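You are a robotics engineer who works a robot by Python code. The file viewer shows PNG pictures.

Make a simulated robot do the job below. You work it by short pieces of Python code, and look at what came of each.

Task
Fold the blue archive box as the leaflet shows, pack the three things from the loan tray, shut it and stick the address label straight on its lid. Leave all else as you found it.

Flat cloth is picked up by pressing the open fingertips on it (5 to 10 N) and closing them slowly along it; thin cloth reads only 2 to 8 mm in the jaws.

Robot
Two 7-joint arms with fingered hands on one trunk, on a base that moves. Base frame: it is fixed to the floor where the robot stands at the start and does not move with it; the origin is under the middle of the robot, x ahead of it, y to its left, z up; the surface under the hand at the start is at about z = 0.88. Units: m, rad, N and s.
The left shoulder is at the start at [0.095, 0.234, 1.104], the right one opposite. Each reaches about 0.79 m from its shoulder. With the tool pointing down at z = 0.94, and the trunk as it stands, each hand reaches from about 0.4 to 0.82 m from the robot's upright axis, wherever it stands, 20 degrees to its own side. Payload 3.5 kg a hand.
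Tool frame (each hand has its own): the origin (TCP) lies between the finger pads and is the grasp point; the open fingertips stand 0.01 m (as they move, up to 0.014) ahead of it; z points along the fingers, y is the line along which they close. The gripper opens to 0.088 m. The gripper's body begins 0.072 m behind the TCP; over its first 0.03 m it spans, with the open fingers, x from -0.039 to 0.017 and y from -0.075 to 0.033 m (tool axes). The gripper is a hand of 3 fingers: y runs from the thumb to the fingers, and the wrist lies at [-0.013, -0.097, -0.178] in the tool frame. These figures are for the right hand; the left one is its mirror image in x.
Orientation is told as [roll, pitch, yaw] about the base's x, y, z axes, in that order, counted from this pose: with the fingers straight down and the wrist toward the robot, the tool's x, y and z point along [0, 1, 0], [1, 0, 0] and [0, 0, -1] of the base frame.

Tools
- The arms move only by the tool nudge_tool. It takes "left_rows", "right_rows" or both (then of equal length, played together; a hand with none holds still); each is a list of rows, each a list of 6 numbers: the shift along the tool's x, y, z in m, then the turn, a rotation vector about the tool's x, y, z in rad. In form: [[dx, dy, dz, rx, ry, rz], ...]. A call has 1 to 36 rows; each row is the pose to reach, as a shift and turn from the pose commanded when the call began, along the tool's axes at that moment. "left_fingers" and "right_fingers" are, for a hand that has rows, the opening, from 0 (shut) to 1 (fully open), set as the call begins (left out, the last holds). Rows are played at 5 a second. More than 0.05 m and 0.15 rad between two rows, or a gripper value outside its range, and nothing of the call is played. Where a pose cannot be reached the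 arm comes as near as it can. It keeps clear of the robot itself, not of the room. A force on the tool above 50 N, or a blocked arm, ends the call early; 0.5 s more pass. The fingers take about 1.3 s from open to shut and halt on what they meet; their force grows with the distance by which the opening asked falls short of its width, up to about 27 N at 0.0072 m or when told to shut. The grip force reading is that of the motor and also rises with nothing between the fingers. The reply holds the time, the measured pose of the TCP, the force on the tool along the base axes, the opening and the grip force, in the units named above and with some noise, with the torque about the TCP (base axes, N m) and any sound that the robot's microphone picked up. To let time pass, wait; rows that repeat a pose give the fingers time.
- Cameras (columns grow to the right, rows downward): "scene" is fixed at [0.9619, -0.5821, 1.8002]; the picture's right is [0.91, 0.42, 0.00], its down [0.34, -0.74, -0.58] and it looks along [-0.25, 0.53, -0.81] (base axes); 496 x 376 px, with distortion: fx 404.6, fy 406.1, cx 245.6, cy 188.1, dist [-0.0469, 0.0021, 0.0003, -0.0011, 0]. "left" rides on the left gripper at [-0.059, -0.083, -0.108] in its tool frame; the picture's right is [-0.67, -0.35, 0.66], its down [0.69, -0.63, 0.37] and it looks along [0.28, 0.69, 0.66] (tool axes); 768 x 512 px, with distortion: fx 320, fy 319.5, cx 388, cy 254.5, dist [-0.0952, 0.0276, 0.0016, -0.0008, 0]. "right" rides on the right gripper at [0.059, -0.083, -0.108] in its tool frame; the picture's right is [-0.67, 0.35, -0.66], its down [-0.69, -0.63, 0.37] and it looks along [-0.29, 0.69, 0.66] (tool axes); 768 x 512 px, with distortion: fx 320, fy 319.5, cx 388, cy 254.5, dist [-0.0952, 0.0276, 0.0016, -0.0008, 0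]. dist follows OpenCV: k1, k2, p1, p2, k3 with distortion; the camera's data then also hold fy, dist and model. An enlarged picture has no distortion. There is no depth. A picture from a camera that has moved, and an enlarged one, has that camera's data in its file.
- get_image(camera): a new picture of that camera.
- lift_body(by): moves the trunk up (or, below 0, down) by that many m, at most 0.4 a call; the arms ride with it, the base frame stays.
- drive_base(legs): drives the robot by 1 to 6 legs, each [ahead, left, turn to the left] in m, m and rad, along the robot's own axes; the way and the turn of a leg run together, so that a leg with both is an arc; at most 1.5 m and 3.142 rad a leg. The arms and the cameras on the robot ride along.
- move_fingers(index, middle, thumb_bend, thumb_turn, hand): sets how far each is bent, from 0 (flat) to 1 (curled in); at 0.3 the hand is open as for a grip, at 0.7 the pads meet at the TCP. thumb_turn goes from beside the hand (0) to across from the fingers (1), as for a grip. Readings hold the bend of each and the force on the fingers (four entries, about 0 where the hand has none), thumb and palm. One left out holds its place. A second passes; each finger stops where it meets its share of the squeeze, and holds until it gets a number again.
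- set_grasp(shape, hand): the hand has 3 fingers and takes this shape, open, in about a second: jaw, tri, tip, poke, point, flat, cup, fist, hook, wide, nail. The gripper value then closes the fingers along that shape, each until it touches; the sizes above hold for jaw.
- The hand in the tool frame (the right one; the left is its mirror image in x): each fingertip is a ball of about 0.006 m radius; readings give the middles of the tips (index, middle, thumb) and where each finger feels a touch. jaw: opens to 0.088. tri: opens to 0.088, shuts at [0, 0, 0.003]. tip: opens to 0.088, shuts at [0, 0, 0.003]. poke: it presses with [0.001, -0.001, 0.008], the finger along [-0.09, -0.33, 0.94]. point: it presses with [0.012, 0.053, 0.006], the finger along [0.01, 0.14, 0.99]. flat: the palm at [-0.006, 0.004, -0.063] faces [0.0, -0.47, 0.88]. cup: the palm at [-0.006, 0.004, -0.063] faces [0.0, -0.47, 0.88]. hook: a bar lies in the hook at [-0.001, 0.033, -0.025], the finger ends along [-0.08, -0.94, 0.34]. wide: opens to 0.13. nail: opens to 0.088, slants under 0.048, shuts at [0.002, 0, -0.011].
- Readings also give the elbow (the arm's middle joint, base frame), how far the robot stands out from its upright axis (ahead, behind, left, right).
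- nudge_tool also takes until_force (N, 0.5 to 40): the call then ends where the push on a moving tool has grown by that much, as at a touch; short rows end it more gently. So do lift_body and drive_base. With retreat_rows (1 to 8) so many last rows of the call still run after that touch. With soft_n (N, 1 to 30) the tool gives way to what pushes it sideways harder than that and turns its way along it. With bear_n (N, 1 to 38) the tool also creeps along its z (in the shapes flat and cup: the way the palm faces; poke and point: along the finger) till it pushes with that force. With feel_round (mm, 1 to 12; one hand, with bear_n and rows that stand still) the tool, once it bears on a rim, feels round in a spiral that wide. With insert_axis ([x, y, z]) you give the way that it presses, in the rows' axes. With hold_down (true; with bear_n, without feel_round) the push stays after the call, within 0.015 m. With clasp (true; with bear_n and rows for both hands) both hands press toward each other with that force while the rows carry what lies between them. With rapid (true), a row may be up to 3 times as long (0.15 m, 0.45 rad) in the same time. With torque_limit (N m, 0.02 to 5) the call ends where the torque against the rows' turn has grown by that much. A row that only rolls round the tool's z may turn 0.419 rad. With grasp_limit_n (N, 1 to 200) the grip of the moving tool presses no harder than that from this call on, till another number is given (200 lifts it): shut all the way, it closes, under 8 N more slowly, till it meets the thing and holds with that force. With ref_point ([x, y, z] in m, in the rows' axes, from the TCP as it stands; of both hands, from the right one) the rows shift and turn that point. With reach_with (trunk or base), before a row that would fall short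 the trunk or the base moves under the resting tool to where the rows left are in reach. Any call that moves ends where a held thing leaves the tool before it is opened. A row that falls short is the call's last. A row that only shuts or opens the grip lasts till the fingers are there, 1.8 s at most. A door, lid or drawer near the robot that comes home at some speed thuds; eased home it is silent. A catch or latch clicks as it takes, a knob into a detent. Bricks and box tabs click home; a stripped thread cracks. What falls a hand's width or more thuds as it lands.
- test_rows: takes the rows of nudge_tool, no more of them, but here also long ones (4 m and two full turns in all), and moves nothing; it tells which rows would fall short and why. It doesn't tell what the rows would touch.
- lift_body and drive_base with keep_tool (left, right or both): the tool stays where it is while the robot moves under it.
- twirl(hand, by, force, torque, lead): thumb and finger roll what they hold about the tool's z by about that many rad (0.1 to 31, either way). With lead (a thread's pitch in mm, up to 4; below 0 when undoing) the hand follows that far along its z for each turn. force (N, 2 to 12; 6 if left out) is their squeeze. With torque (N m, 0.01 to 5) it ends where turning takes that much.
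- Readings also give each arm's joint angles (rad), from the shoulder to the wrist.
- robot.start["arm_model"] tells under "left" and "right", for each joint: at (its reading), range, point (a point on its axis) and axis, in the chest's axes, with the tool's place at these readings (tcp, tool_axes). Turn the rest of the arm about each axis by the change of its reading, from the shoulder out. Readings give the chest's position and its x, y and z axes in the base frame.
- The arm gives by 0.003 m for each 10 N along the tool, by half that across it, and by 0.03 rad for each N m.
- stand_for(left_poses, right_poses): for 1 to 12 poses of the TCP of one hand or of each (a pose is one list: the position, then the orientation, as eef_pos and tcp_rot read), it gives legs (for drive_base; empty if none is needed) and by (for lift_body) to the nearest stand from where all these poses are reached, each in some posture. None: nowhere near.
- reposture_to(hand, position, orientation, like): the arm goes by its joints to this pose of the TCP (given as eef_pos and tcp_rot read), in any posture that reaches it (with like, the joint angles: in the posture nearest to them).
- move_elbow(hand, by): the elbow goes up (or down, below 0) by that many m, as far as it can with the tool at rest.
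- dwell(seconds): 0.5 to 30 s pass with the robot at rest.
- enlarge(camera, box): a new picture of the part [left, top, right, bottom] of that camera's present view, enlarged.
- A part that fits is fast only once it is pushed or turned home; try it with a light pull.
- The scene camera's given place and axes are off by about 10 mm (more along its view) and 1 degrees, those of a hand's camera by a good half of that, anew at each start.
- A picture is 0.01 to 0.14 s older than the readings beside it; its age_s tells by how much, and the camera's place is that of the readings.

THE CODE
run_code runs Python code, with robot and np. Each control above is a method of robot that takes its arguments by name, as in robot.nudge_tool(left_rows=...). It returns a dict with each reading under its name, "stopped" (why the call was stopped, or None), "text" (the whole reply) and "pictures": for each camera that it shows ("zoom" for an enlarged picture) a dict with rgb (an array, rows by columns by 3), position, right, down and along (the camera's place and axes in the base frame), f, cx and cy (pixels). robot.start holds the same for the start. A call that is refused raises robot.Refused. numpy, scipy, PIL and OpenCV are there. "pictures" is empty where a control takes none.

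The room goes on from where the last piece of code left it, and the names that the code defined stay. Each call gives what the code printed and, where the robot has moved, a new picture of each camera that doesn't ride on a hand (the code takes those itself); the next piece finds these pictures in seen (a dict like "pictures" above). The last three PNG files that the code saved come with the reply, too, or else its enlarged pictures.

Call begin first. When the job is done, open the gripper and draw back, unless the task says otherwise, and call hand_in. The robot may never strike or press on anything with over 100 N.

Request:
begin()

```text
The code runs in /workdir/runs/start0.
time: 0.0
left_eef_pos: [0.5032, 0.206, 1.094]
left_tcp_rot: [-0.001, 0.001, 0.002]
left_ft_force: [0.3, -0.3, 0.3]
left_moment: [-0.01, -0.01, 0.01]
left_width: 0.0877
left_grasp_force: 0.0
left_shape: jaw
left_bend: [0.3, 0.3, 0.3, 0.97]
left_finger forces: [0.0, 0.1, 0.0, 0.0, 0.0, 0.0]
left_fingertips: [[-0.0058, 0.0492, 0.0021], [0.0087, 0.0497, 0.0024], [0.0001, -0.0506, 0.0001]]
left_joint angles: [1.658, 1.332, -0.826, 2.059, 2.033, -1.983, 1.749]
left_elbow: [0.283, 0.4613, 1.1735]
right_eef_pos: [0.4045, -0.2303, 1.1783]
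right_tcp_rot: [-0.001, 0.0, -0.001]
right_ft_force: [0.5, 0.4, -0.8]
right_moment: [0.01, -0.02, -0.05]
right_width: 0.0874
right_grasp_force: 0.0
right_shape: jaw
right_bend: [0.3, 0.3, 0.3, 0.97]
right_finger forces: [0.1, 0.0, 0.0, 0.1, 0.0, 0.0]
right_fingertips: [[0.0051, 0.0494, 0.0019], [-0.0084, 0.0501, 0.0028], [-0.0004, -0.0495, 0.0007]]
right_joint angles: [1.943, 1.562, -0.798, 2.173, -2.157, 2.166, -2.777]
right_elbow: [0.2184, -0.4839, 1.2267]
trunk travel left (down, up): [-0.175, 0.28]
robot x, y, heading: [-0.0008, 0.0032, -0.004]
stands out: [0.567, 0.23, 0.527, 0.548]
chest position: [0.0358, -0.0002, 1.0935]
chest axes: [[0.9781, 0.0, -0.2081], [0.0, 1.0, 0.0001], [0.2081, -0.0001, 0.9781]]
at 0 s; pictures: scene
```

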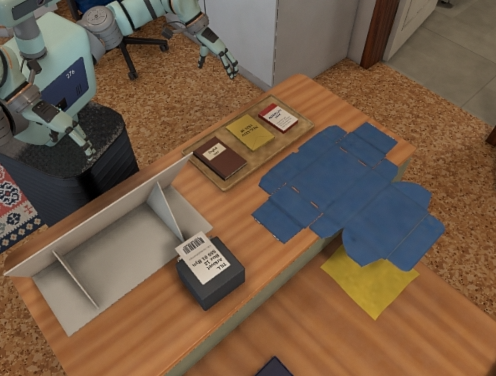

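```python
from PIL import Image
import cv2, json
def save(p,name):
    Image.fromarray(p['rgb']).save(name)
print(robot.start.keys())
print({k:v for k,v in robot.start['pictures']['scene'].items() if k!='rgb'})
for c in ['left','right']:
    r=robot.get_image(camera=c)
    p=r['pictures'][c]; save(p,c+'.png')
    print({k:v for k,v in p.items() if k!='rgb'})
r=robot.enlarge(camera='scene',box=[230,100,460,290])
save(r['pictures']['zoom'],'z.png')
print({k:v for k,v in r['pictures']['zoom'].items() if k!='rgb'}, r['pictures']['zoom']['rgb'].shape)
print(robot.start['arm_model'])
```

```text
dict_keys(['stopped', 'text', 'time', 'left_eef_pos', 'left_tcp_rot', 'left_ft_force', 'left_moment', 'left_width', 'left_grasp_force', 'left_shape', 'left_bend', 'left_finger forces', 'left_fingertips', 'left_joint angles', 'left_elbow', 'right_eef_pos', 'right_tcp_rot', 'right_ft_force', 'right_moment', 'right_width', 'right_grasp_force', 'right_shape', 'right_bend', 'right_finger forces', 'right_fingertips', 'right_joint angles', 'right_elbow', 'trunk travel left (down, up)', 'robot x, y, heading', 'stands out', 'chest position', 'chest axes', 'pictures', 'arm_model'])
{'position': array([ 0.9619, -0.5821,  1.8002]), 'right': array([0.9067, 0.4219, 0.    ]), 'down': array([ 0.3431, -0.7374, -0.5819]), 'along': array([-0.2455,  0.5275, -0.8133]), 'f': 404.6, 'cx': 245.6, 'cy': 188.1, 'fy': 406.1, 'dist': array([-0.0469,  0.0021,  0.0003, -0.0011,  0.    ]), 'model': 'radial', 'age_s': 0.091}
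{'position': array([0.4214, 0.1475, 1.2015]), 'right': array([-0.3475, -0.6703, -0.6557]), 'down': array([-0.6303,  0.6847, -0.3659]), 'along': array([ 0.6942,  0.2862, -0.6604]), 'f': 320.0, 'cx': 388.0, 'cy': 254.5, 'fy': 319.5, 'dist': array([-0.0952,  0.0276,  0.0016, -0.0008,  0.    ]), 'model': 'radial', 'age_s': 0.079}
{'position': array([ 0.3213, -0.1724,  1.2872]), 'right': array([ 0.3486, -0.6707,  0.6547]), 'down': array([-0.6297, -0.685 , -0.3665]), 'along': array([ 0.6943, -0.2846, -0.6611]), 'f': 320.0, 'cx': 388.0, 'cy': 254.5, 'fy': 319.5, 'dist': array([-0.0952,  0.0276,  0.0016, -0.0008,  0.    ]), 'model': 'radial', 'age_s': 0.083}
{'position': array([ 0.9619, -0.5821,  1.8002]), 'right': array([0.9067, 0.4219, 0.    ]), 'down': array([ 0.3431, -0.7374, -0.5819]), 'along': array([-0.2455,  0.5275, -0.8133]), 'f': 787.9, 'cx': 50.5, 'cy': 173.9, 'age_s': 0.091} (375, 496, 3)
{'left': {'at': [1.65789, 1.33151, -0.82624, 2.05914, 2.03244, -1.98339, 1.74812], 'range': [[-1.15192, 2.96706], [-0.40143, 2.56563], [-2.56563, 2.56563], [0.03491, 2.51327], [-2.86234, 2.86234], [-2.86234, 2.86234], [-3.00197, 3.00197]], 'point': [[0.0362, 0.1731, 0.0006], [0.056, 0.2341, 0.0214], [0.1021, 0.307, 0.0483], [0.2262, 0.4604, 0.128], [0.2708, 0.3919, 0.1783], [0.3217, 0.2194, 0.252], [0.3633, 0.2194, 0.216]], 'axis': [[0.0009, -0.9554, -0.2954], [-0.09, -0.2943, 0.9515], [-0.5106, -0.8066, -0.2978], [0.6457, -0.131, -0.7523], [-0.2619, 0.8875, -0.3792], [-0.9362, 0.1519, -0.3171], [-0.756, -0.0002, 0.6545]], 'slides': [False, False, False, False, False, False, False], 'tcp': [0.4538, 0.2068, 0.0985], 'tool_axes': [[-0.0008, 1.0, -0.0006], [0.9777, 0.0009, 0.2099], [0.2099, -0.0004, -0.9777]]}, 'right': {'at': [1.94342, 1.56137, -0.79727, 2.17276, -2.15775, 2.1663, -2.77734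], 'range': [[-1.15192, 2.96706], [-0.40143, 2.56563], [-2.56563, 2.56563], [0.03491, 2.51327], [-2.86234, 2.86234], [-2.86234, 2.86234], [-3.00197, 3.00197]], 'point': [[0.0362, -0.1729, 0.0007], [0.0547, -0.2323, 0.0267], [0.0802, -0.3115, 0.0618], [0.1506, -0.4827, 0.1666], [0.1774, -0.4147, 0.2287], [0.2069, -0.2422, 0.3134], [0.2485, -0.2422, 0.2774]], 'axis': [[-0.001, -0.9553, 0.2956], [0.3669, -0.2753, -0.8886], [0.2824, -0.8772, 0.3884], [-0.8817, -0.0778, 0.4653], [0.1516, 0.8873, 0.4356], [0.1766, 0.8089, -0.5608], [0.7565, -0.0002, -0.6541]], 'slides': [False, False, False, False, False, False, False], 'tcp': [0.339, -0.2296, 0.16], 'tool_axes': [[0.0, 1.0, -0.0004], [0.9776, 0.0001, 0.2105], [0.2105, -0.0004, -0.9776]]}}
at 0 s; pictures: left.png, right.png, z.png
```

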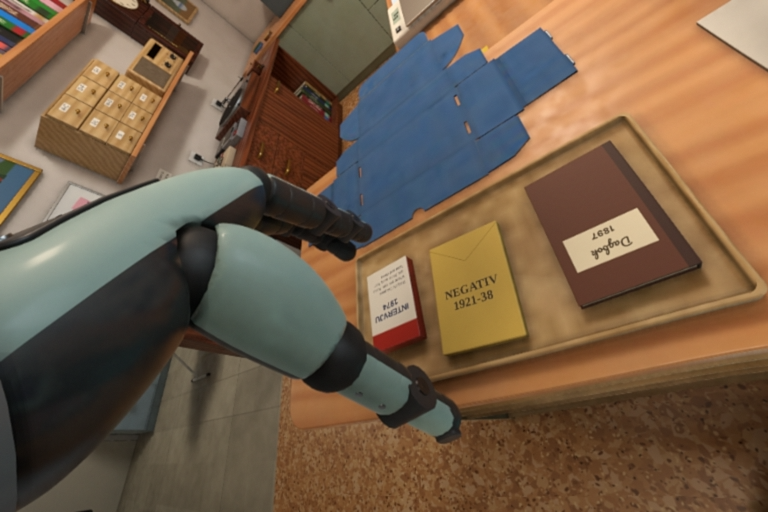

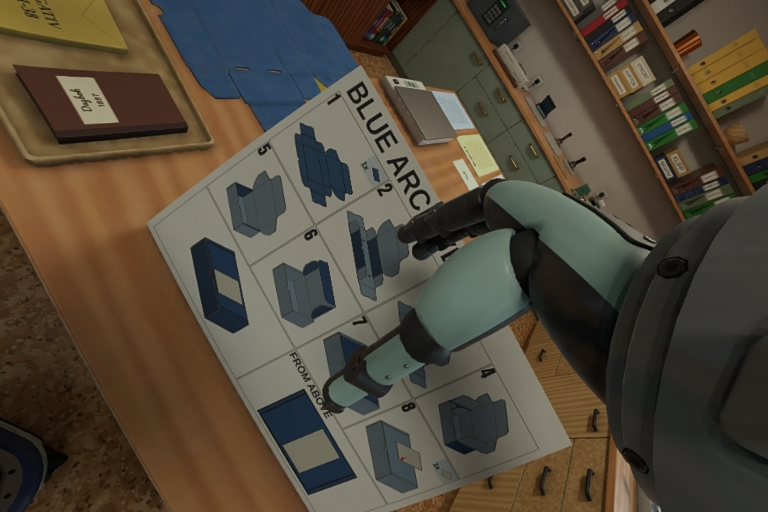

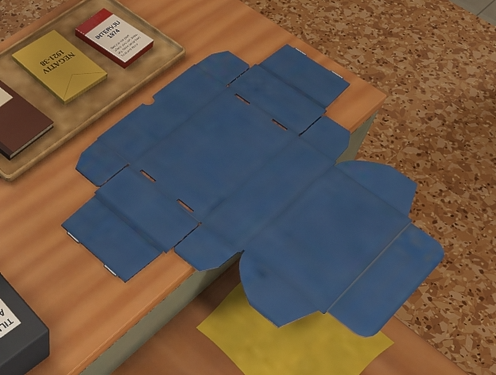

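```python
lib = r'''
import numpy as np, cv2
from PIL import Image, ImageDraw
from scipy.spatial.transform import Rotation as Rot
R0=np.array([[0,1,0],[1,0,0],[0,0,-1.]]).T
def rpy2R(rpy): return Rot.from_euler('xyz',rpy).as_matrix()@R0
def R2rpy(R): return Rot.from_matrix(R@R0.T).as_euler('xyz')
def save(p,name):
    a=p['rgb'] if isinstance(p,dict) else p
    Image.fromarray(a).save(name)
def Kd(p):
    K=np.array([[p['f'],0,p['cx']],[0,p.get('fy',p['f']),p['cy']],[0,0,1.]])
    d=np.array(p.get('dist',np.zeros(5)),float)
    return K,d
def camR(p):
    M=np.array([p['right'],p['down'],p['along']],float)
    u,s,vt=np.linalg.svd(M); return u@vt
def proj(p,X):
    X=np.atleast_2d(np.array(X,float)); K,d=Kd(p)
    Xc=(X-np.array(p['position']))@camR(p).T
    x=Xc[:,0]/Xc[:,2]; y=Xc[:,1]/Xc[:,2]; r2=x*x+y*y
    k=1+d[0]*r2+d[1]*r2**2+d[4]*r2**3
    xd=x*k+2*d[2]*x*y+d[3]*(r2+2*x*x); yd=y*k+d[2]*(r2+2*y*y)+2*d[3]*x*y
    uv=np.stack([K[0,0]*xd+K[0,2],K[1,1]*yd+K[1,2]],1)
    uv[Xc[:,2]<=0.005]=-1e4
    return uv
def ray(p,uv):
    uv=np.atleast_2d(np.array(uv,float)); K,d=Kd(p)
    n=cv2.undistortPointsIter(uv.reshape(-1,1,2),K,d,None,None,(3,100,1e-10)).reshape(-1,2)
    v=np.c_[n,np.ones(len(n))]@camR(p)
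    return v/np.linalg.norm(v,axis=1,keepdims=True)
def onz(p,uv,z):
    v=ray(p,uv); o=np.array(p['position'])
    return o+v*((z-o[2])/v[:,2])[:,None]
def onplane(p,uv,p0,n):
    v=ray(p,uv); o=np.array(p['position']); n=np.array(n,float)
    return o+v*(((np.array(p0)-o)@n)/(v@n))[:,None]
def tri(obs):
    A=np.zeros((3,3)); b=np.zeros(3)
    for p,uv in obs:
        v=ray(p,uv)[0]; M=np.eye(3)-np.outer(v,v); A+=M; b+=M@np.array(p['position'])
    X=np.linalg.solve(A,b)
    return X,[float(np.round(np.linalg.norm(proj(p,X)[0]-np.array(uv)),1)) for p,uv in obs]
def ortho(p,z,x0,x1,y0,y1,res=0.001,grid=0.05):
    # picture up = +x, picture left = +y
    xs=np.arange(x1,x0,-res); ys=np.arange(y1,y0,-res)
    XX,YY=np.meshgrid(xs,ys,indexing='ij')
    uv=proj(p,np.c_[XX.ravel(),YY.ravel(),np.full(XX.size,z)]).astype(np.float32)
    im=cv2.remap(p['rgb'],uv[:,0].reshape(XX.shape),uv[:,1].reshape(XX.shape),cv2.INTER_CUBIC)
    if grid:
        for x in np.arange(np.ceil(x0/grid)*grid,x1,grid):
            r=int(round((x1-x)/res)); cv2.putText(im,'%.2f'%x,(2,r-2),0,0.4,(255,255,0),1)
            for y in np.arange(np.ceil(y0/grid)*grid,y1,grid):
                c=int(round((y1-y)/res)); cv2.drawMarker(im,(c,r),(255,255,0),cv2.MARKER_CROSS,5,1)
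        for y in np.arange(np.ceil(y0/grid)*grid,y1,grid):
            c=int(round((y1-y)/res)); cv2.putText(im,'%.2f'%y,(c-14,12),0,0.4,(255,255,0),1)
    return im
def virt(p,target,f=600,size=(768,576),up=(0,0,1)):
    o=np.array(p['position']); a=np.array(target)-o; a/=np.linalg.norm(a)
    r=np.cross(a,up); r/=np.linalg.norm(r); d=np.cross(a,r)
    W,H=size
    U,V=np.meshgrid((np.arange(W)-W/2)/f,(np.arange(H)-H/2)/f)
    X=o+a+U.ravel()[:,None]*r+V.ravel()[:,None]*d
    uv=proj(p,X).astype(np.float32)
    im=cv2.remap(p['rgb'],uv[:,0].reshape(H,W),uv[:,1].reshape(H,W),cv2.INTER_CUBIC)
    return dict(rgb=im,position=o,right=r,down=d,along=a,f=f,cx=W/2,cy=H/2)
def bright(im,g=0.7):
    return (255*(im/255.)**g).astype(np.uint8)
'''
open('lib.py','w').write(lib); exec(lib)
S={'last':robot.start}
def pic(c):
    r=robot.get_image(camera=c); return r['pictures'][c]
def zoom(c,box):
    r=robot.enlarge(camera=c,box=[int(b) for b in box]); return r['pictures']['zoom']
z=zoom('right',[170,60,440,360]); print(z['rgb'].shape)
im=Image.fromarray(bright(z['rgb'])).rotate(62,expand=True,resample=Image.BICUBIC); im.save('a.png')
z=zoom('right',[250,280,560,512]); print(z['rgb'].shape)
im=Image.fromarray(bright(z['rgb'])).rotate(62,expand=True,resample=Image.BICUBIC); im.save('b.png')
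save(ortho(robot.start['pictures']['scene'],0.88,0.3,1.15,-0.65,0.6,0.00125),'c.png')
```

```text
(512, 768, 3)
(512, 768, 3)
at 0 s; pictures: a.png, b.png, c.png
```

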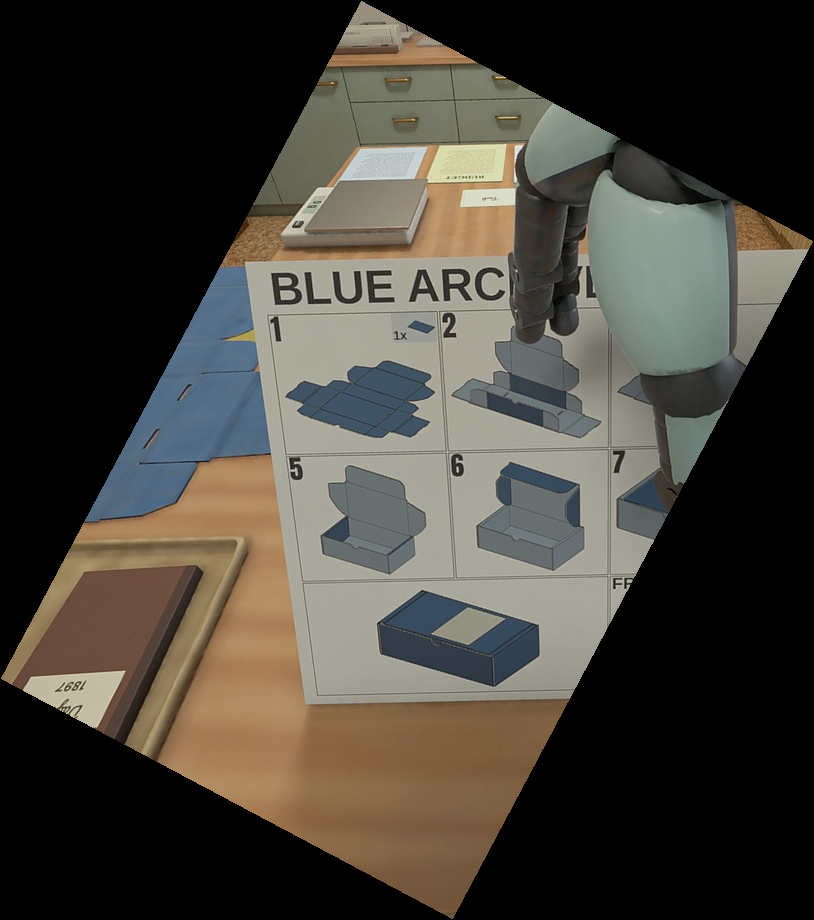

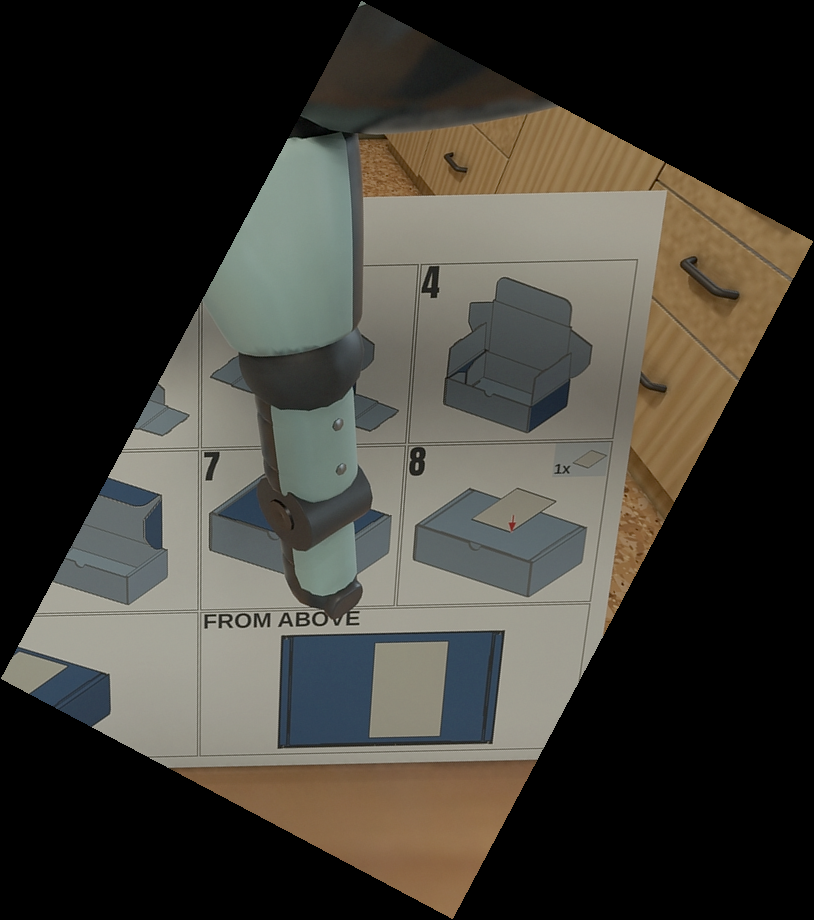

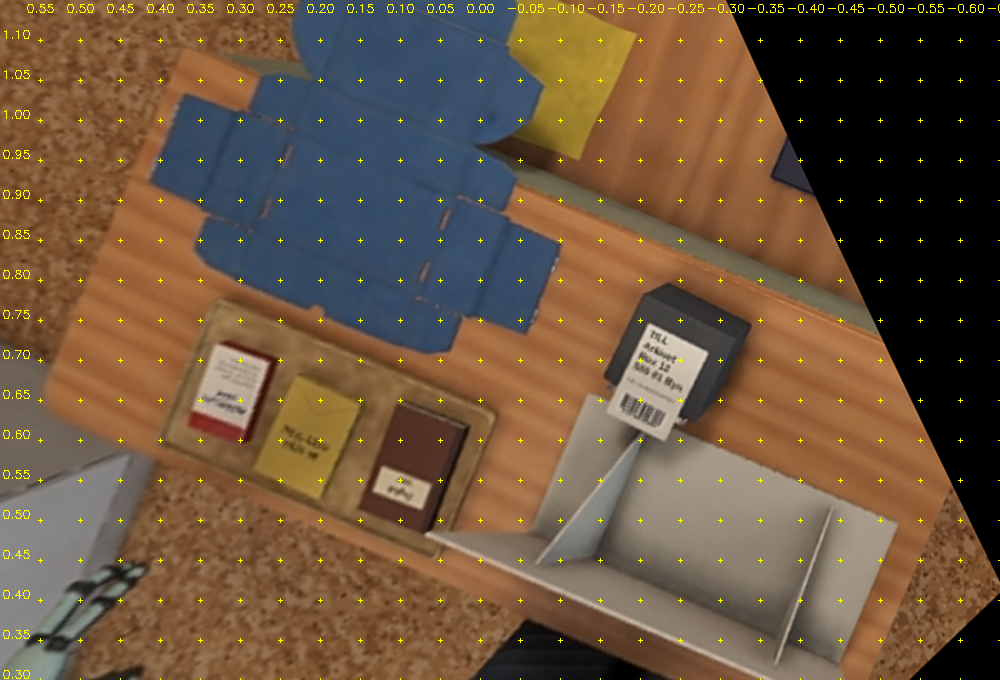

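```python
lib2 = r'''
def rd(): return S['last']
def meas(h,r=None):
    r=r or S['last']; return np.array(r[h+'_eef_pos'],float), rpy2R(r[h+'_tcp_rot'])
CMD={}
def sync(h=None):
    for k in ([h] if h else ['left','right']): CMD[k]=meas(k)
def upd(r):
    S['last']=r; return r
def brief(r=None,hs=('left','right')):
    r=r or S['last']
    for h in hs:
        print(' ',h[0],'p',np.round(r[h+'_eef_pos'],4),'rpy',np.round(np.degrees(r[h+'_tcp_rot']),1),'F',r[h+'_ft_force'],'w',r[h+'_width'],'g',r[h+'_grasp_force'],'ff',r[h+'_finger forces'])
    if r.get('stopped'): print('  STOPPED:',r['stopped'])
    known=('time','left_','right_','trunk','robot x','stands','chest')
    for ln in r['text'].split('\n'):
        if not ln.startswith(known): print('  #',ln)
def interp(p0,R0_,p1,R1,n):
    rv=Rot.from_matrix(R0_.T@R1).as_rotvec()
    return [(p0+(p1-p0)*i/n, R0_@Rot.from_rotvec(rv*i/n).as_matrix()) for i in range(1,n+1)]
def nsteps(p0,R0_,p1,R1,step,astep):
    a=np.linalg.norm(Rot.from_matrix(R0_.T@R1).as_rotvec())
    return max(1,int(np.ceil(np.linalg.norm(p1-p0)/step-1e-6)),int(np.ceil(a/astep-1e-6)))
def torows(h,poses):
    p0,Rc=CMD[h]
    return [list(map(float,np.r_[Rc.T@(p-p0),Rot.from_matrix(Rc.T@R).as_rotvec()])) for p,R in poses]
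def play(L=None,R=None,quiet=False,**kw):
    # L,R : lists of (p,R) poses, one for each row
    n=max(len(L or []),len(R or []))
    P={}
    if L: P['left']=list(L)+[L[-1]]*(n-len(L))
    if R: P['right']=list(R)+[R[-1]]*(n-len(R))
    i=0
    while i<n:
        a=dict(kw)
        for h in P: a[h+'_rows']=torows(h,P[h][i:i+36])
        r=upd(robot.nudge_tool(**a))
        for h in P:
            CMD[h]=P[h][i:i+36][-1]
            pm,Rm=meas(h)
            e=np.linalg.norm(pm-CMD[h][0]); ea=np.linalg.norm(Rot.from_matrix(Rm.T@CMD[h][1]).as_rotvec())
            if r['stopped'] or e>0.012 or ea>0.08 or 'bear_n' in kw or 'soft_n' in kw:
                if not r['stopped'] and not ('bear_n' in kw or 'soft_n' in kw): print('  !off',h,round(e,4),round(ea,3))
                sync(h)
        if r['stopped']: break
        i+=36
    if not quiet or r['stopped']: brief(r,tuple(P))
    return r
def path(h,wps,step=0.03,astep=0.1):
    p,R=CMD[h]; out=[]
    for w in wps:
        p1=np.array(w[0],float) if w[0] is not None else p
        R1=w[1] if w[1] is not None else R
        out+=interp(p,R,p1,R1,nsteps(p,R,p1,R1,step,astep)); p,R=p1,R1
    return out
def go(h,p=None,R=None,step=0.03,astep=0.1,fingers=None,hold=0,**kw):
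    return gow(h,[(p,R)],step,astep,fingers,hold,**kw)
def gow(h,wps,step=0.03,astep=0.1,fingers=None,hold=0,**kw):
    ps=path(h,wps,step,astep); ps+=[ps[-1]]*hold
    if fingers is not None: kw[h+'_fingers']=fingers
    return play(**{('L' if h=='left' else 'R'):ps},**kw)
def rel(h,d,**kw): return go(h,CMD[h][0]+np.array(d,float),None,**kw)
def test(h,wps):
    r=robot.test_rows(**{h+'_rows':torows(h,[(np.array(p,float),R) for p,R in wps])}); return r['text']
def D(*a): return np.radians(a)
'''
open('lib2.py','w').write(lib2); exec(lib2)
sync()
r=go('right',[0.36,-0.33,1.20],rpy2R(D(0,0,-25)))
print(r['text'])
p=pic('right'); save(p,'a.png')
```

```text
r p [ 0.3605 -0.3295  1.2007] rpy [  0.2   0.1 -24.8] F [-0.5, 0.6, 0.1] w 0.0875 g 0.1 ff [0.0, 0.0, 0.0, 0.0, 0.0, 0.0]
  # right joints allow a turn about the tool's z of: [0.175, -0.175]
time: 1.6
left_eef_pos: [0.5035, 0.2055, 1.0939]
left_tcp_rot: [-0.001, 0.003, 0.002]
left_ft_force: [0.3, -0.2, 0.5]
left_moment: [0.0, 0.01, 0.01]
left_width: 0.0877
left_grasp_force: 0.0
left_shape: jaw
left_bend: [0.3, 0.3, 0.3, 0.97]
left_finger forces: [0.0, 0.0, 0.0, 0.0, 0.1, 0.0]
left_fingertips: [[-0.0058, 0.0492, 0.0021], [0.0087, 0.0497, 0.0024], [0.0001, -0.0506, 0.0001]]
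left_joint angles: [1.658, 1.328, -0.827, 2.056, 2.032, -1.984, 1.747]
left_elbow: [0.2847, 0.4607, 1.1718]
right_eef_pos: [0.3605, -0.3295, 1.2007]
right_tcp_rot: [0.003, 0.001, -0.432]
right_ft_force: [-0.5, 0.6, 0.1]
right_moment: [0.01, 0.0, -0.02]
right_width: 0.0875
right_grasp_force: 0.1
right_shape: jaw
right_bend: [0.3, 0.3, 0.3, 0.97]
right_finger forces: [0.0, 0.0, 0.0, 0.0, 0.0, 0.0]
right_fingertips: [[0.0051, 0.0494, 0.0019], [-0.0084, 0.0501, 0.0028], [-0.0004, -0.0495, 0.0007]]
right_joint angles: [2.084, 1.831, -0.894, 2.175, -2.37, 2.522, -2.901]
right_elbow: [0.1373, -0.5089, 1.225]
right joints allow a turn about the tool's z of: [0.175, -0.175]
trunk travel left (down, up): [-0.175, 0.28]
robot x, y, heading: [-0.0008, 0.0032, -0.004]
stands out: [0.568, 0.23, 0.527, 0.577]
chest position: [0.0354, -0.0004, 1.0935]
chest axes: [[0.9782, 0.0001, -0.2078], [0.0, 1.0, 0.0003], [0.2078, -0.0003, 0.9782]]
at 2 s; pictures: scene, a.png
```

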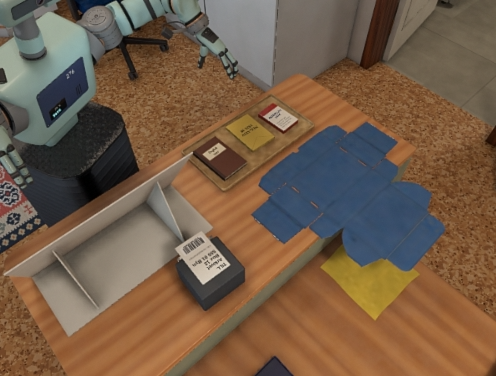

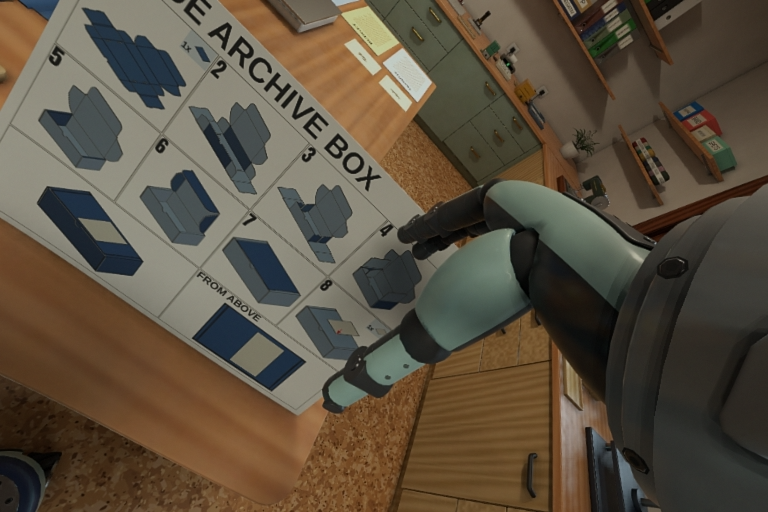

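```python
def zv(c,uv,half=50,size=(640,560),up=(0,0,1),k=1.0):
    u,v=uv
    box=[max(0,u-half*1.5),max(0,v-half),min(768,u+half*1.5),min(512,v+half)]
    z=zoom(c,box)
    pp=S.get('pp_'+c)
    t=np.array(z['position'])+ray(z,[z['rgb'].shape[1]/2,z['rgb'].shape[0]/2])[0]
    return virt(z,t,f=z['f']*k,size=size,up=up)
ims=[bright(zv('right',uv,60,k=1.1)['rgb']) for uv in [(135,60),(230,140),(315,220),(385,275)]]
save(np.vstack([np.hstack(ims[:2]),np.hstack(ims[2:])]),'a.png')
ims=[bright(zv('right',uv,60,k=1.1)['rgb']) for uv in [(82,125),(180,205),(262,270),(330,330)]]
save(np.vstack([np.hstack(ims[:2]),np.hstack(ims[2:])]),'b.png')
ims=[bright(zv('right',uv,70,k=1.1)['rgb']) for uv in [(92,230),(248,345)]]
save(np.hstack(ims),'c.png')
```

```text
at 2 s; pictures: a.png, b.png, c.png
```

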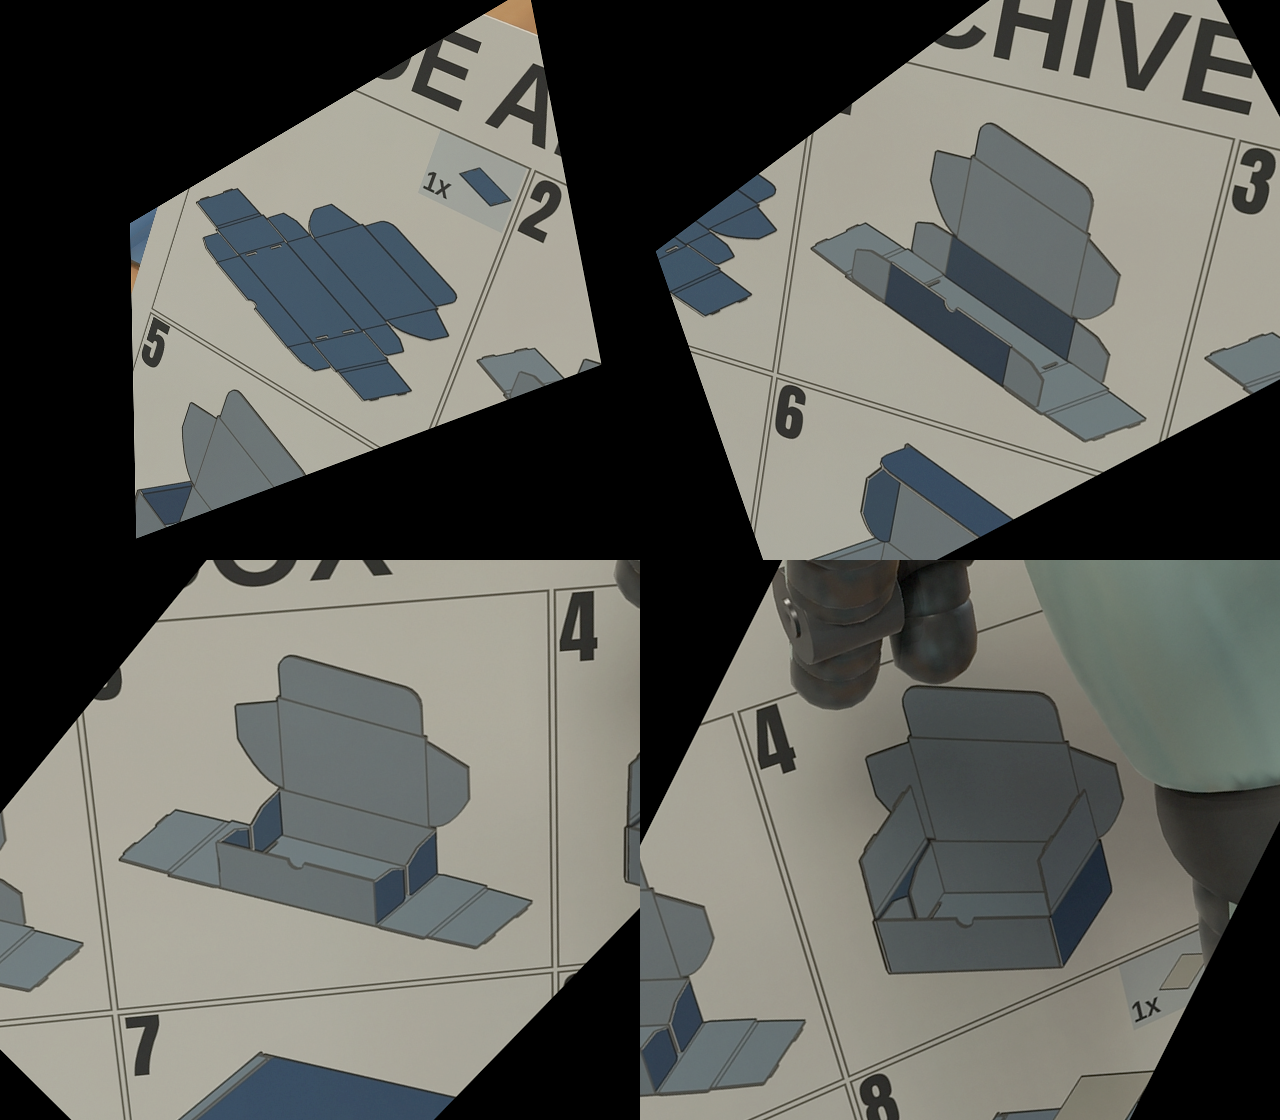

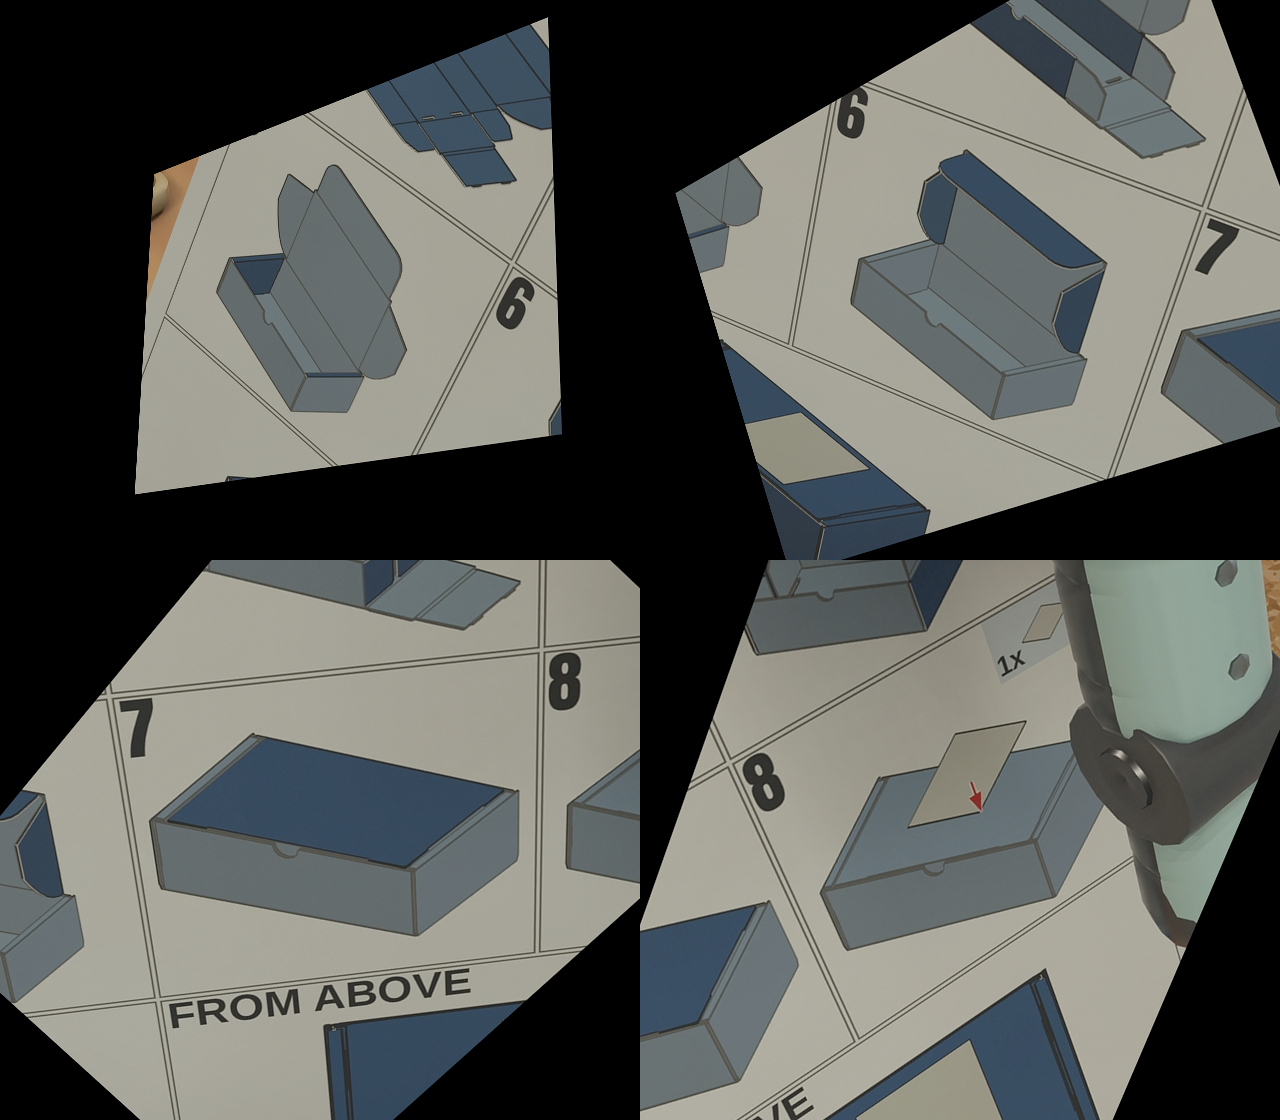

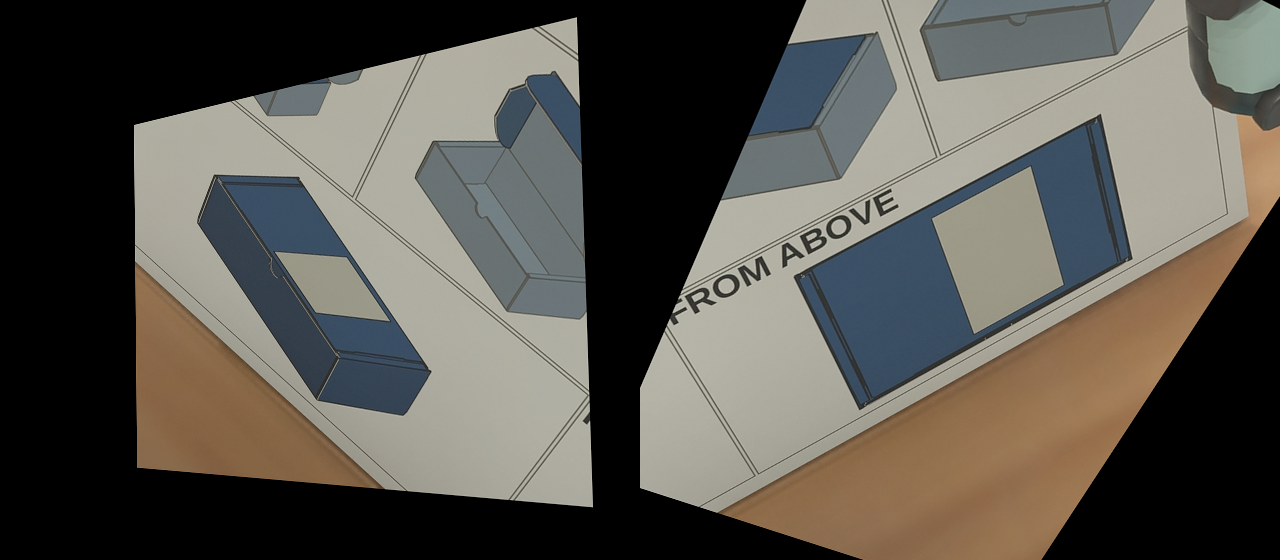

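```python
sc0=robot.start['pictures']['scene']
pr0=dict(position=np.array([0.3213,-0.1724,1.2872]),right=np.array([0.3486,-0.6707,0.6547]),down=np.array([-0.6297,-0.685,-0.3665]),along=np.array([0.6943,-0.2846,-0.6611]),f=320.,cx=388.,cy=254.5,fy=319.5,dist=np.array([-0.0952,0.0276,0.0016,-0.0008,0]))
pl0=dict(pr0,position=np.array([0.4214,0.1475,1.2015]),right=np.array([-0.3475,-0.6703,-0.6557]),down=np.array([-0.6303,0.6847,-0.3659]),along=np.array([0.6942,0.2862,-0.6604]))
print('TL',tri([(sc0,(192,152)),(pr0,(362,66))]))
print('TR',tri([(sc0,(4,275)),(pr0,(570,445))]))
print('BL',onz(pr0,(148,224),0.88), onz(pl0,(697,22),0.88))
print('counter corners',onz(sc0,[(297,72),(417,148),(325,247),(185,370),(8,252),(60,372)],0.88))
Z={}
Z['a']=zoom('scene',[0,120,260,340]); save(Z['a'],'a.png')
Z['b']=zoom('scene',[160,215,260,315]); save(Z['b'],'b.png')
Z['c']=zoom('scene',[180,85,330,200]); save(Z['c'],'c.png')
Z0=dict(Z)
```

```text
TL (array([ 0.62126048, -0.11901819,  1.1459498 ]), [0.6, 1.5])
TR (array([ 0.46521819, -0.50213763,  1.14499386]), [3.8, 7.5])
BL [[ 0.49413216 -0.06055738  0.88      ]] [[ 0.67281788 -0.14638743  0.88      ]]
counter corners [[ 0.63684583  0.54785186  0.88      ]
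 [ 1.09400179  0.37039048  0.88      ]
 [ 0.94444664 -0.06628455  0.88      ]
 [ 0.76766912 -0.47075313  0.88      ]
 [ 0.21920873 -0.42162806  0.88      ]
 [ 0.5275669  -0.59023167  0.88      ]]
at 2 s; pictures: a.png, b.png, c.png
```

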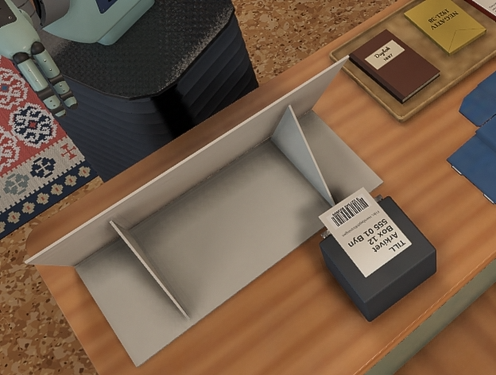

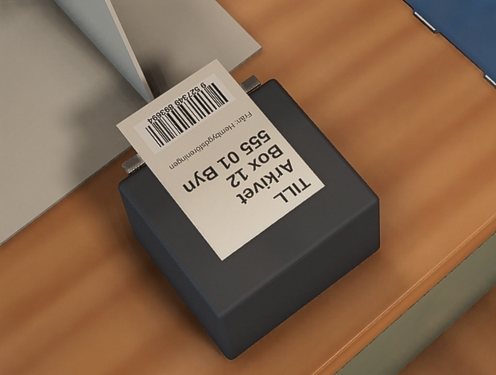

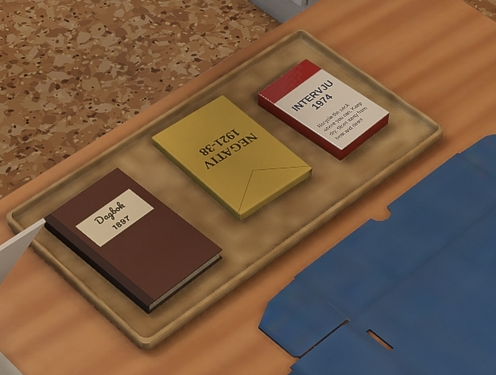

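```python
th=np.radians(-22.0)
U=np.array([np.cos(th),np.sin(th),0]); V=np.array([-np.sin(th),np.cos(th),0]); ZZ=np.array([0,0,1.])
def uv_(X): 
    X=np.atleast_2d(X); return np.round(np.c_[X@U,X@V,X[:,2]],4)
print('wall',uv_(onz(sc0,[(272,88),(212,55),(340,58),(365,70)],0.0)))
print('chair',uv_(onz(sc0,[(132,78),(165,48),(128,45)],0.03)))
for z in (0.5,0.6,0.7): print('base top',z,onz(sc0,[(122,115),(118,140),(75,178),(22,160)],z).round(3).tolist())
z=zoom('scene',[0,0,260,200]); save(bright(z['rgb']),'a.png')
p=pic('left'); save(bright(virt(p,[0.3,0.2,0.5],f=300,size=(900,700),up=(1,0,0))['rgb']),'b.png')
```

```text
wall [[-3.0870e-01  1.3868e+00  0.0000e+00]
 [-8.5390e-01  1.3244e+00  0.0000e+00]
 [-2.0440e-01  1.9755e+00  0.0000e+00]
 [-4.0000e-04  2.0000e+00  0.0000e+00]]
chair [[-1.0008  0.7464  0.03  ]
 [-1.1168  1.1057  0.03  ]
 [-1.3335  0.9314  0.03  ]]
base top 0.5 [[-0.114, 0.394, 0.5], [-0.04, 0.26, 0.5], [-0.079, 0.015, 0.5], [-0.346, -0.005, 0.5]]
base top 0.6 [[-0.031, 0.319, 0.6], [0.037, 0.195, 0.6], [0.001, -0.031, 0.6], [-0.246, -0.049, 0.6]]
base top 0.7 [[0.051, 0.244, 0.7], [0.114, 0.13, 0.7], [0.082, -0.077, 0.7], [-0.145, -0.093, 0.7]]
at 2 s; pictures: a.png, b.png
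```

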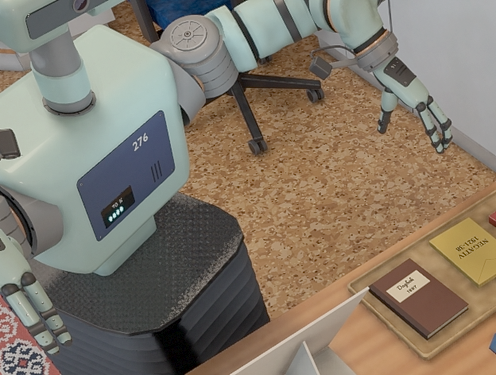

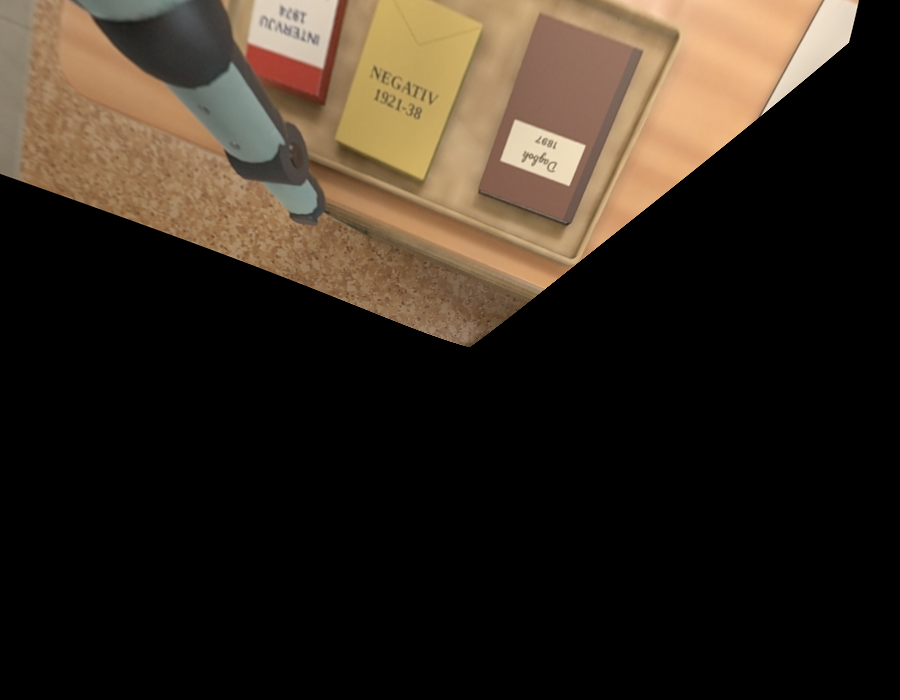

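```python
r=upd(robot.lift_body(by=0.10)); sync(); brief()
r=upd(robot.drive_base(legs=[[0,0,th+0.004],[0,0.48,0]])); sync(); print(r['text'])
pl=pic('left'); pr=pic('right'); save(pl,'a.png'); save(pr,'b.png')
```

```text
l p [0.5047 0.2067 1.1923] rpy [0.1 0.  0.1] F [0.5, -0.1, -0.4] w 0.0877 g 0.1 ff [0.0, 0.0, 0.0, 0.1, 0.0, 0.1]
  r p [ 0.3609 -0.3301  1.2976] rpy [  0.1  -0.2 -24.9] F [0.6, -0.8, -0.3] w 0.0875 g 0.0 ff [0.1, 0.1, 0.0, 0.0, 0.1, 0.0]
time: 7.9
left_eef_pos: [0.7179, 0.4619, 1.1947]
left_tcp_rot: [0.0, -0.001, -0.364]
left_ft_force: [-0.4, -0.6, -0.4]
left_moment: [0.0, 0.01, -0.02]
left_width: 0.0877
left_grasp_force: 0.1
left_shape: jaw
left_bend: [0.3, 0.3, 0.3, 0.97]
left_finger forces: [0.0, 0.0, 0.0, 0.0, 0.1, 0.0]
left_fingertips: [[-0.0058, 0.0492, 0.0021], [0.0087, 0.0497, 0.0024], [0.0001, -0.0506, 0.0001]]
left_joint angles: [1.686, 1.293, -1.086, 1.937, 1.922, -1.754, 1.593]
left_elbow: [0.5683, 0.7771, 1.3028]
right_eef_pos: [0.3923, 0.0123, 1.2997]
right_tcp_rot: [0.0, -0.001, -0.802]
right_ft_force: [-0.7, 0.3, 0.4]
right_moment: [-0.03, 0.01, 0.0]
right_width: 0.0875
right_grasp_force: 0.1
right_shape: jaw
right_bend: [0.3, 0.3, 0.3, 0.97]
right_finger forces: [0.0, 0.0, 0.1, 0.1, 0.1, 0.1]
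right_fingertips: [[0.0051, 0.0494, 0.0019], [-0.0084, 0.0501, 0.0028], [-0.0004, -0.0495, 0.0007]]
right_joint angles: [1.843, 1.737, -0.869, 2.119, -2.374, 2.396, -2.831]
right_elbow: [0.106, -0.0685, 1.3352]
trunk travel left (down, up): [-0.276, 0.179]
robot x, y, heading: [0.1744, 0.444, -0.364]
stands out: [0.567, 0.263, 0.515, 0.572]
chest position: [0.1724, 0.4495, 1.2005]
chest axes: [[0.93, -0.3569, -0.0882], [0.3583, 0.9336, -0.0007], [0.0826, -0.0309, 0.9961]]
at 8 s; pictures: scene, a.png, b.png
```

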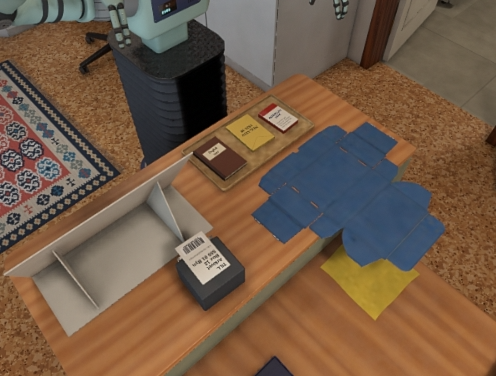

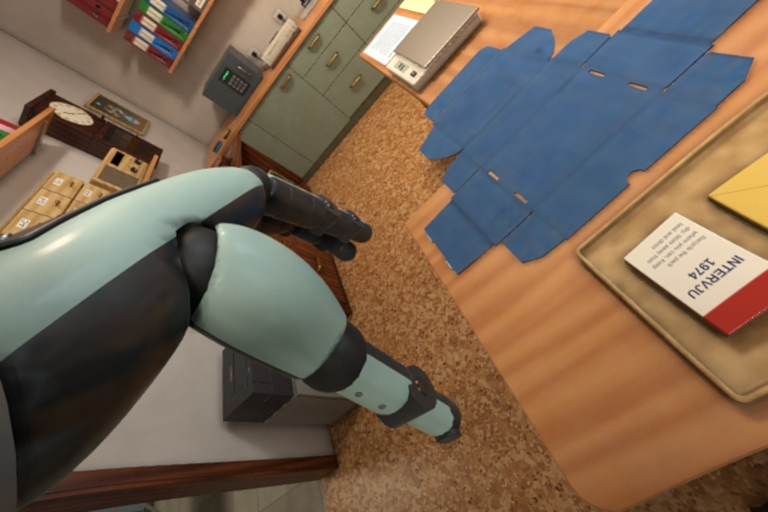

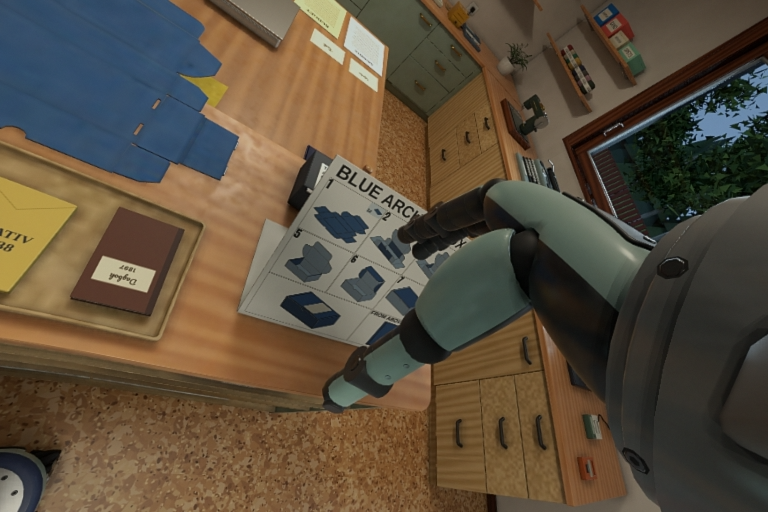

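```python
lib3=r'''
th=np.radians(-22.0)
W=Rot.from_euler('z',th).as_matrix()   # counter frame -> base
def cv_(p):
    q=dict(p)
    for k in ('position','right','down','along'): q[k]=W.T@np.array(p[k],float)
    return q
def meas(h,r=None):
    r=r or S['last']; return W.T@np.array(r[h+'_eef_pos'],float), W.T@rpy2R(r[h+'_tcp_rot'])
def force(h,r=None):
    r=r or S['last']; return W.T@np.array(r[h+'_ft_force'],float)
def moment(h,r=None):
    r=r or S['last']; return W.T@np.array(r[h+'_moment'],float)
def brief(r=None,hs=('left','right')):
    r=r or S['last']
    for h in hs:
        p,R=meas(h,r)
        print(' ',h[0],'p',np.round(p,4),'rpy',np.round(np.degrees(R2rpy(R)),1),'F',np.round(force(h,r),1),'w',r[h+'_width'],'g',r[h+'_grasp_force'],'ff',r[h+'_finger forces'],'elb',np.round(W.T@np.array(r[h+'_elbow']),2))
    if r.get('stopped'): print('  STOPPED:',r['stopped'])
    known=('time','left_','right_','trunk travel','robot x','stands','chest','left joints allow','right joints allow')
    for ln in r['text'].split('\n'):
        if not ln.startswith(known): print('  #',ln)
    for k in r:
        if 'touch' in k and r[k] and k.split('_')[0] in hs: print('  #',k,r[k])
def rawpic(c):
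    r=robot.get_image(camera=c); return r['pictures'][c]
def pic(c):
    r=robot.get_image(camera=c); q=cv_(r['pictures'][c]); q['cam']=c
    if c!='scene': q['tcp']=meas(c)
    return fixcam(q)
def zoom(c,box):
    r=robot.enlarge(camera=c,box=[int(b) for b in box]); q=cv_(r['pictures']['zoom']); q['cam']=c
    if c!='scene': q['tcp']=meas(c)
    return fixcam(q)
CAL={}
def fixcam(q):
    q['raw']={k:q[k].copy() for k in ('position','right','down','along')}
    return applycal(q)
def applycal(q,cal=None):
    cal=CAL.get(q['cam']) if cal is None else cal
    if cal is None: return q
    q=dict(q); M=camR(q['raw'])
    q['position']=q['raw']['position']+M.T@cal[:3]
    M2=Rot.from_rotvec(cal[3:6]).as_matrix()@M
    q['right'],q['down'],q['along']=M2
    return q
def robotpose():
    x,y,h=S['last']['robot x, y, heading']; p=W.T@np.array([x,y,0]); return p[0],p[1],np.degrees(h-th)
'''
open('lib3.py','w').write(lib3); exec(lib3); sync()
print(robotpose()); brief()
pl=pic('left'); pr=pic('right'); ps=pic('scene')
save(ortho(pl,0.88,0.35,1.15,0.1,0.85,0.001),'a.png')
save(ortho(pr,0.88,0.35,1.15,0.1,0.85,0.001),'b.png')
save(ortho(ps,0.88,0.35,1.15,0.1,0.85,0.001),'c.png')
print('wheel',onz(pr,[(58,458),(40,470)],0.05))
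```

```text
(np.float64(-0.004624463240217215), np.float64(0.47700102131938865), np.float64(1.1443362572380342))
  l p [0.4926 0.6972 1.1947] rpy [ 0.  -0.1  1.1] F [-0.1 -0.7 -0.4] w 0.0877 g 0.1 ff [0.0, 0.0, 0.0, 0.0, 0.1, 0.0] elb [0.24 0.93 1.3 ]
  r p [0.3591 0.1584 1.2997] rpy [ -0.   -0.1 -24. ] F [-0.8  0.   0.4] w 0.0875 g 0.1 ff [0.0, 0.0, 0.1, 0.1, 0.1, 0.1] elb [ 0.12 -0.02  1.34]
wheel [[0.20740035 0.28072509 0.05      ]
 [0.18133171 0.30357792 0.05      ]]
at 8 s; pictures: a.png, b.png, c.png
```

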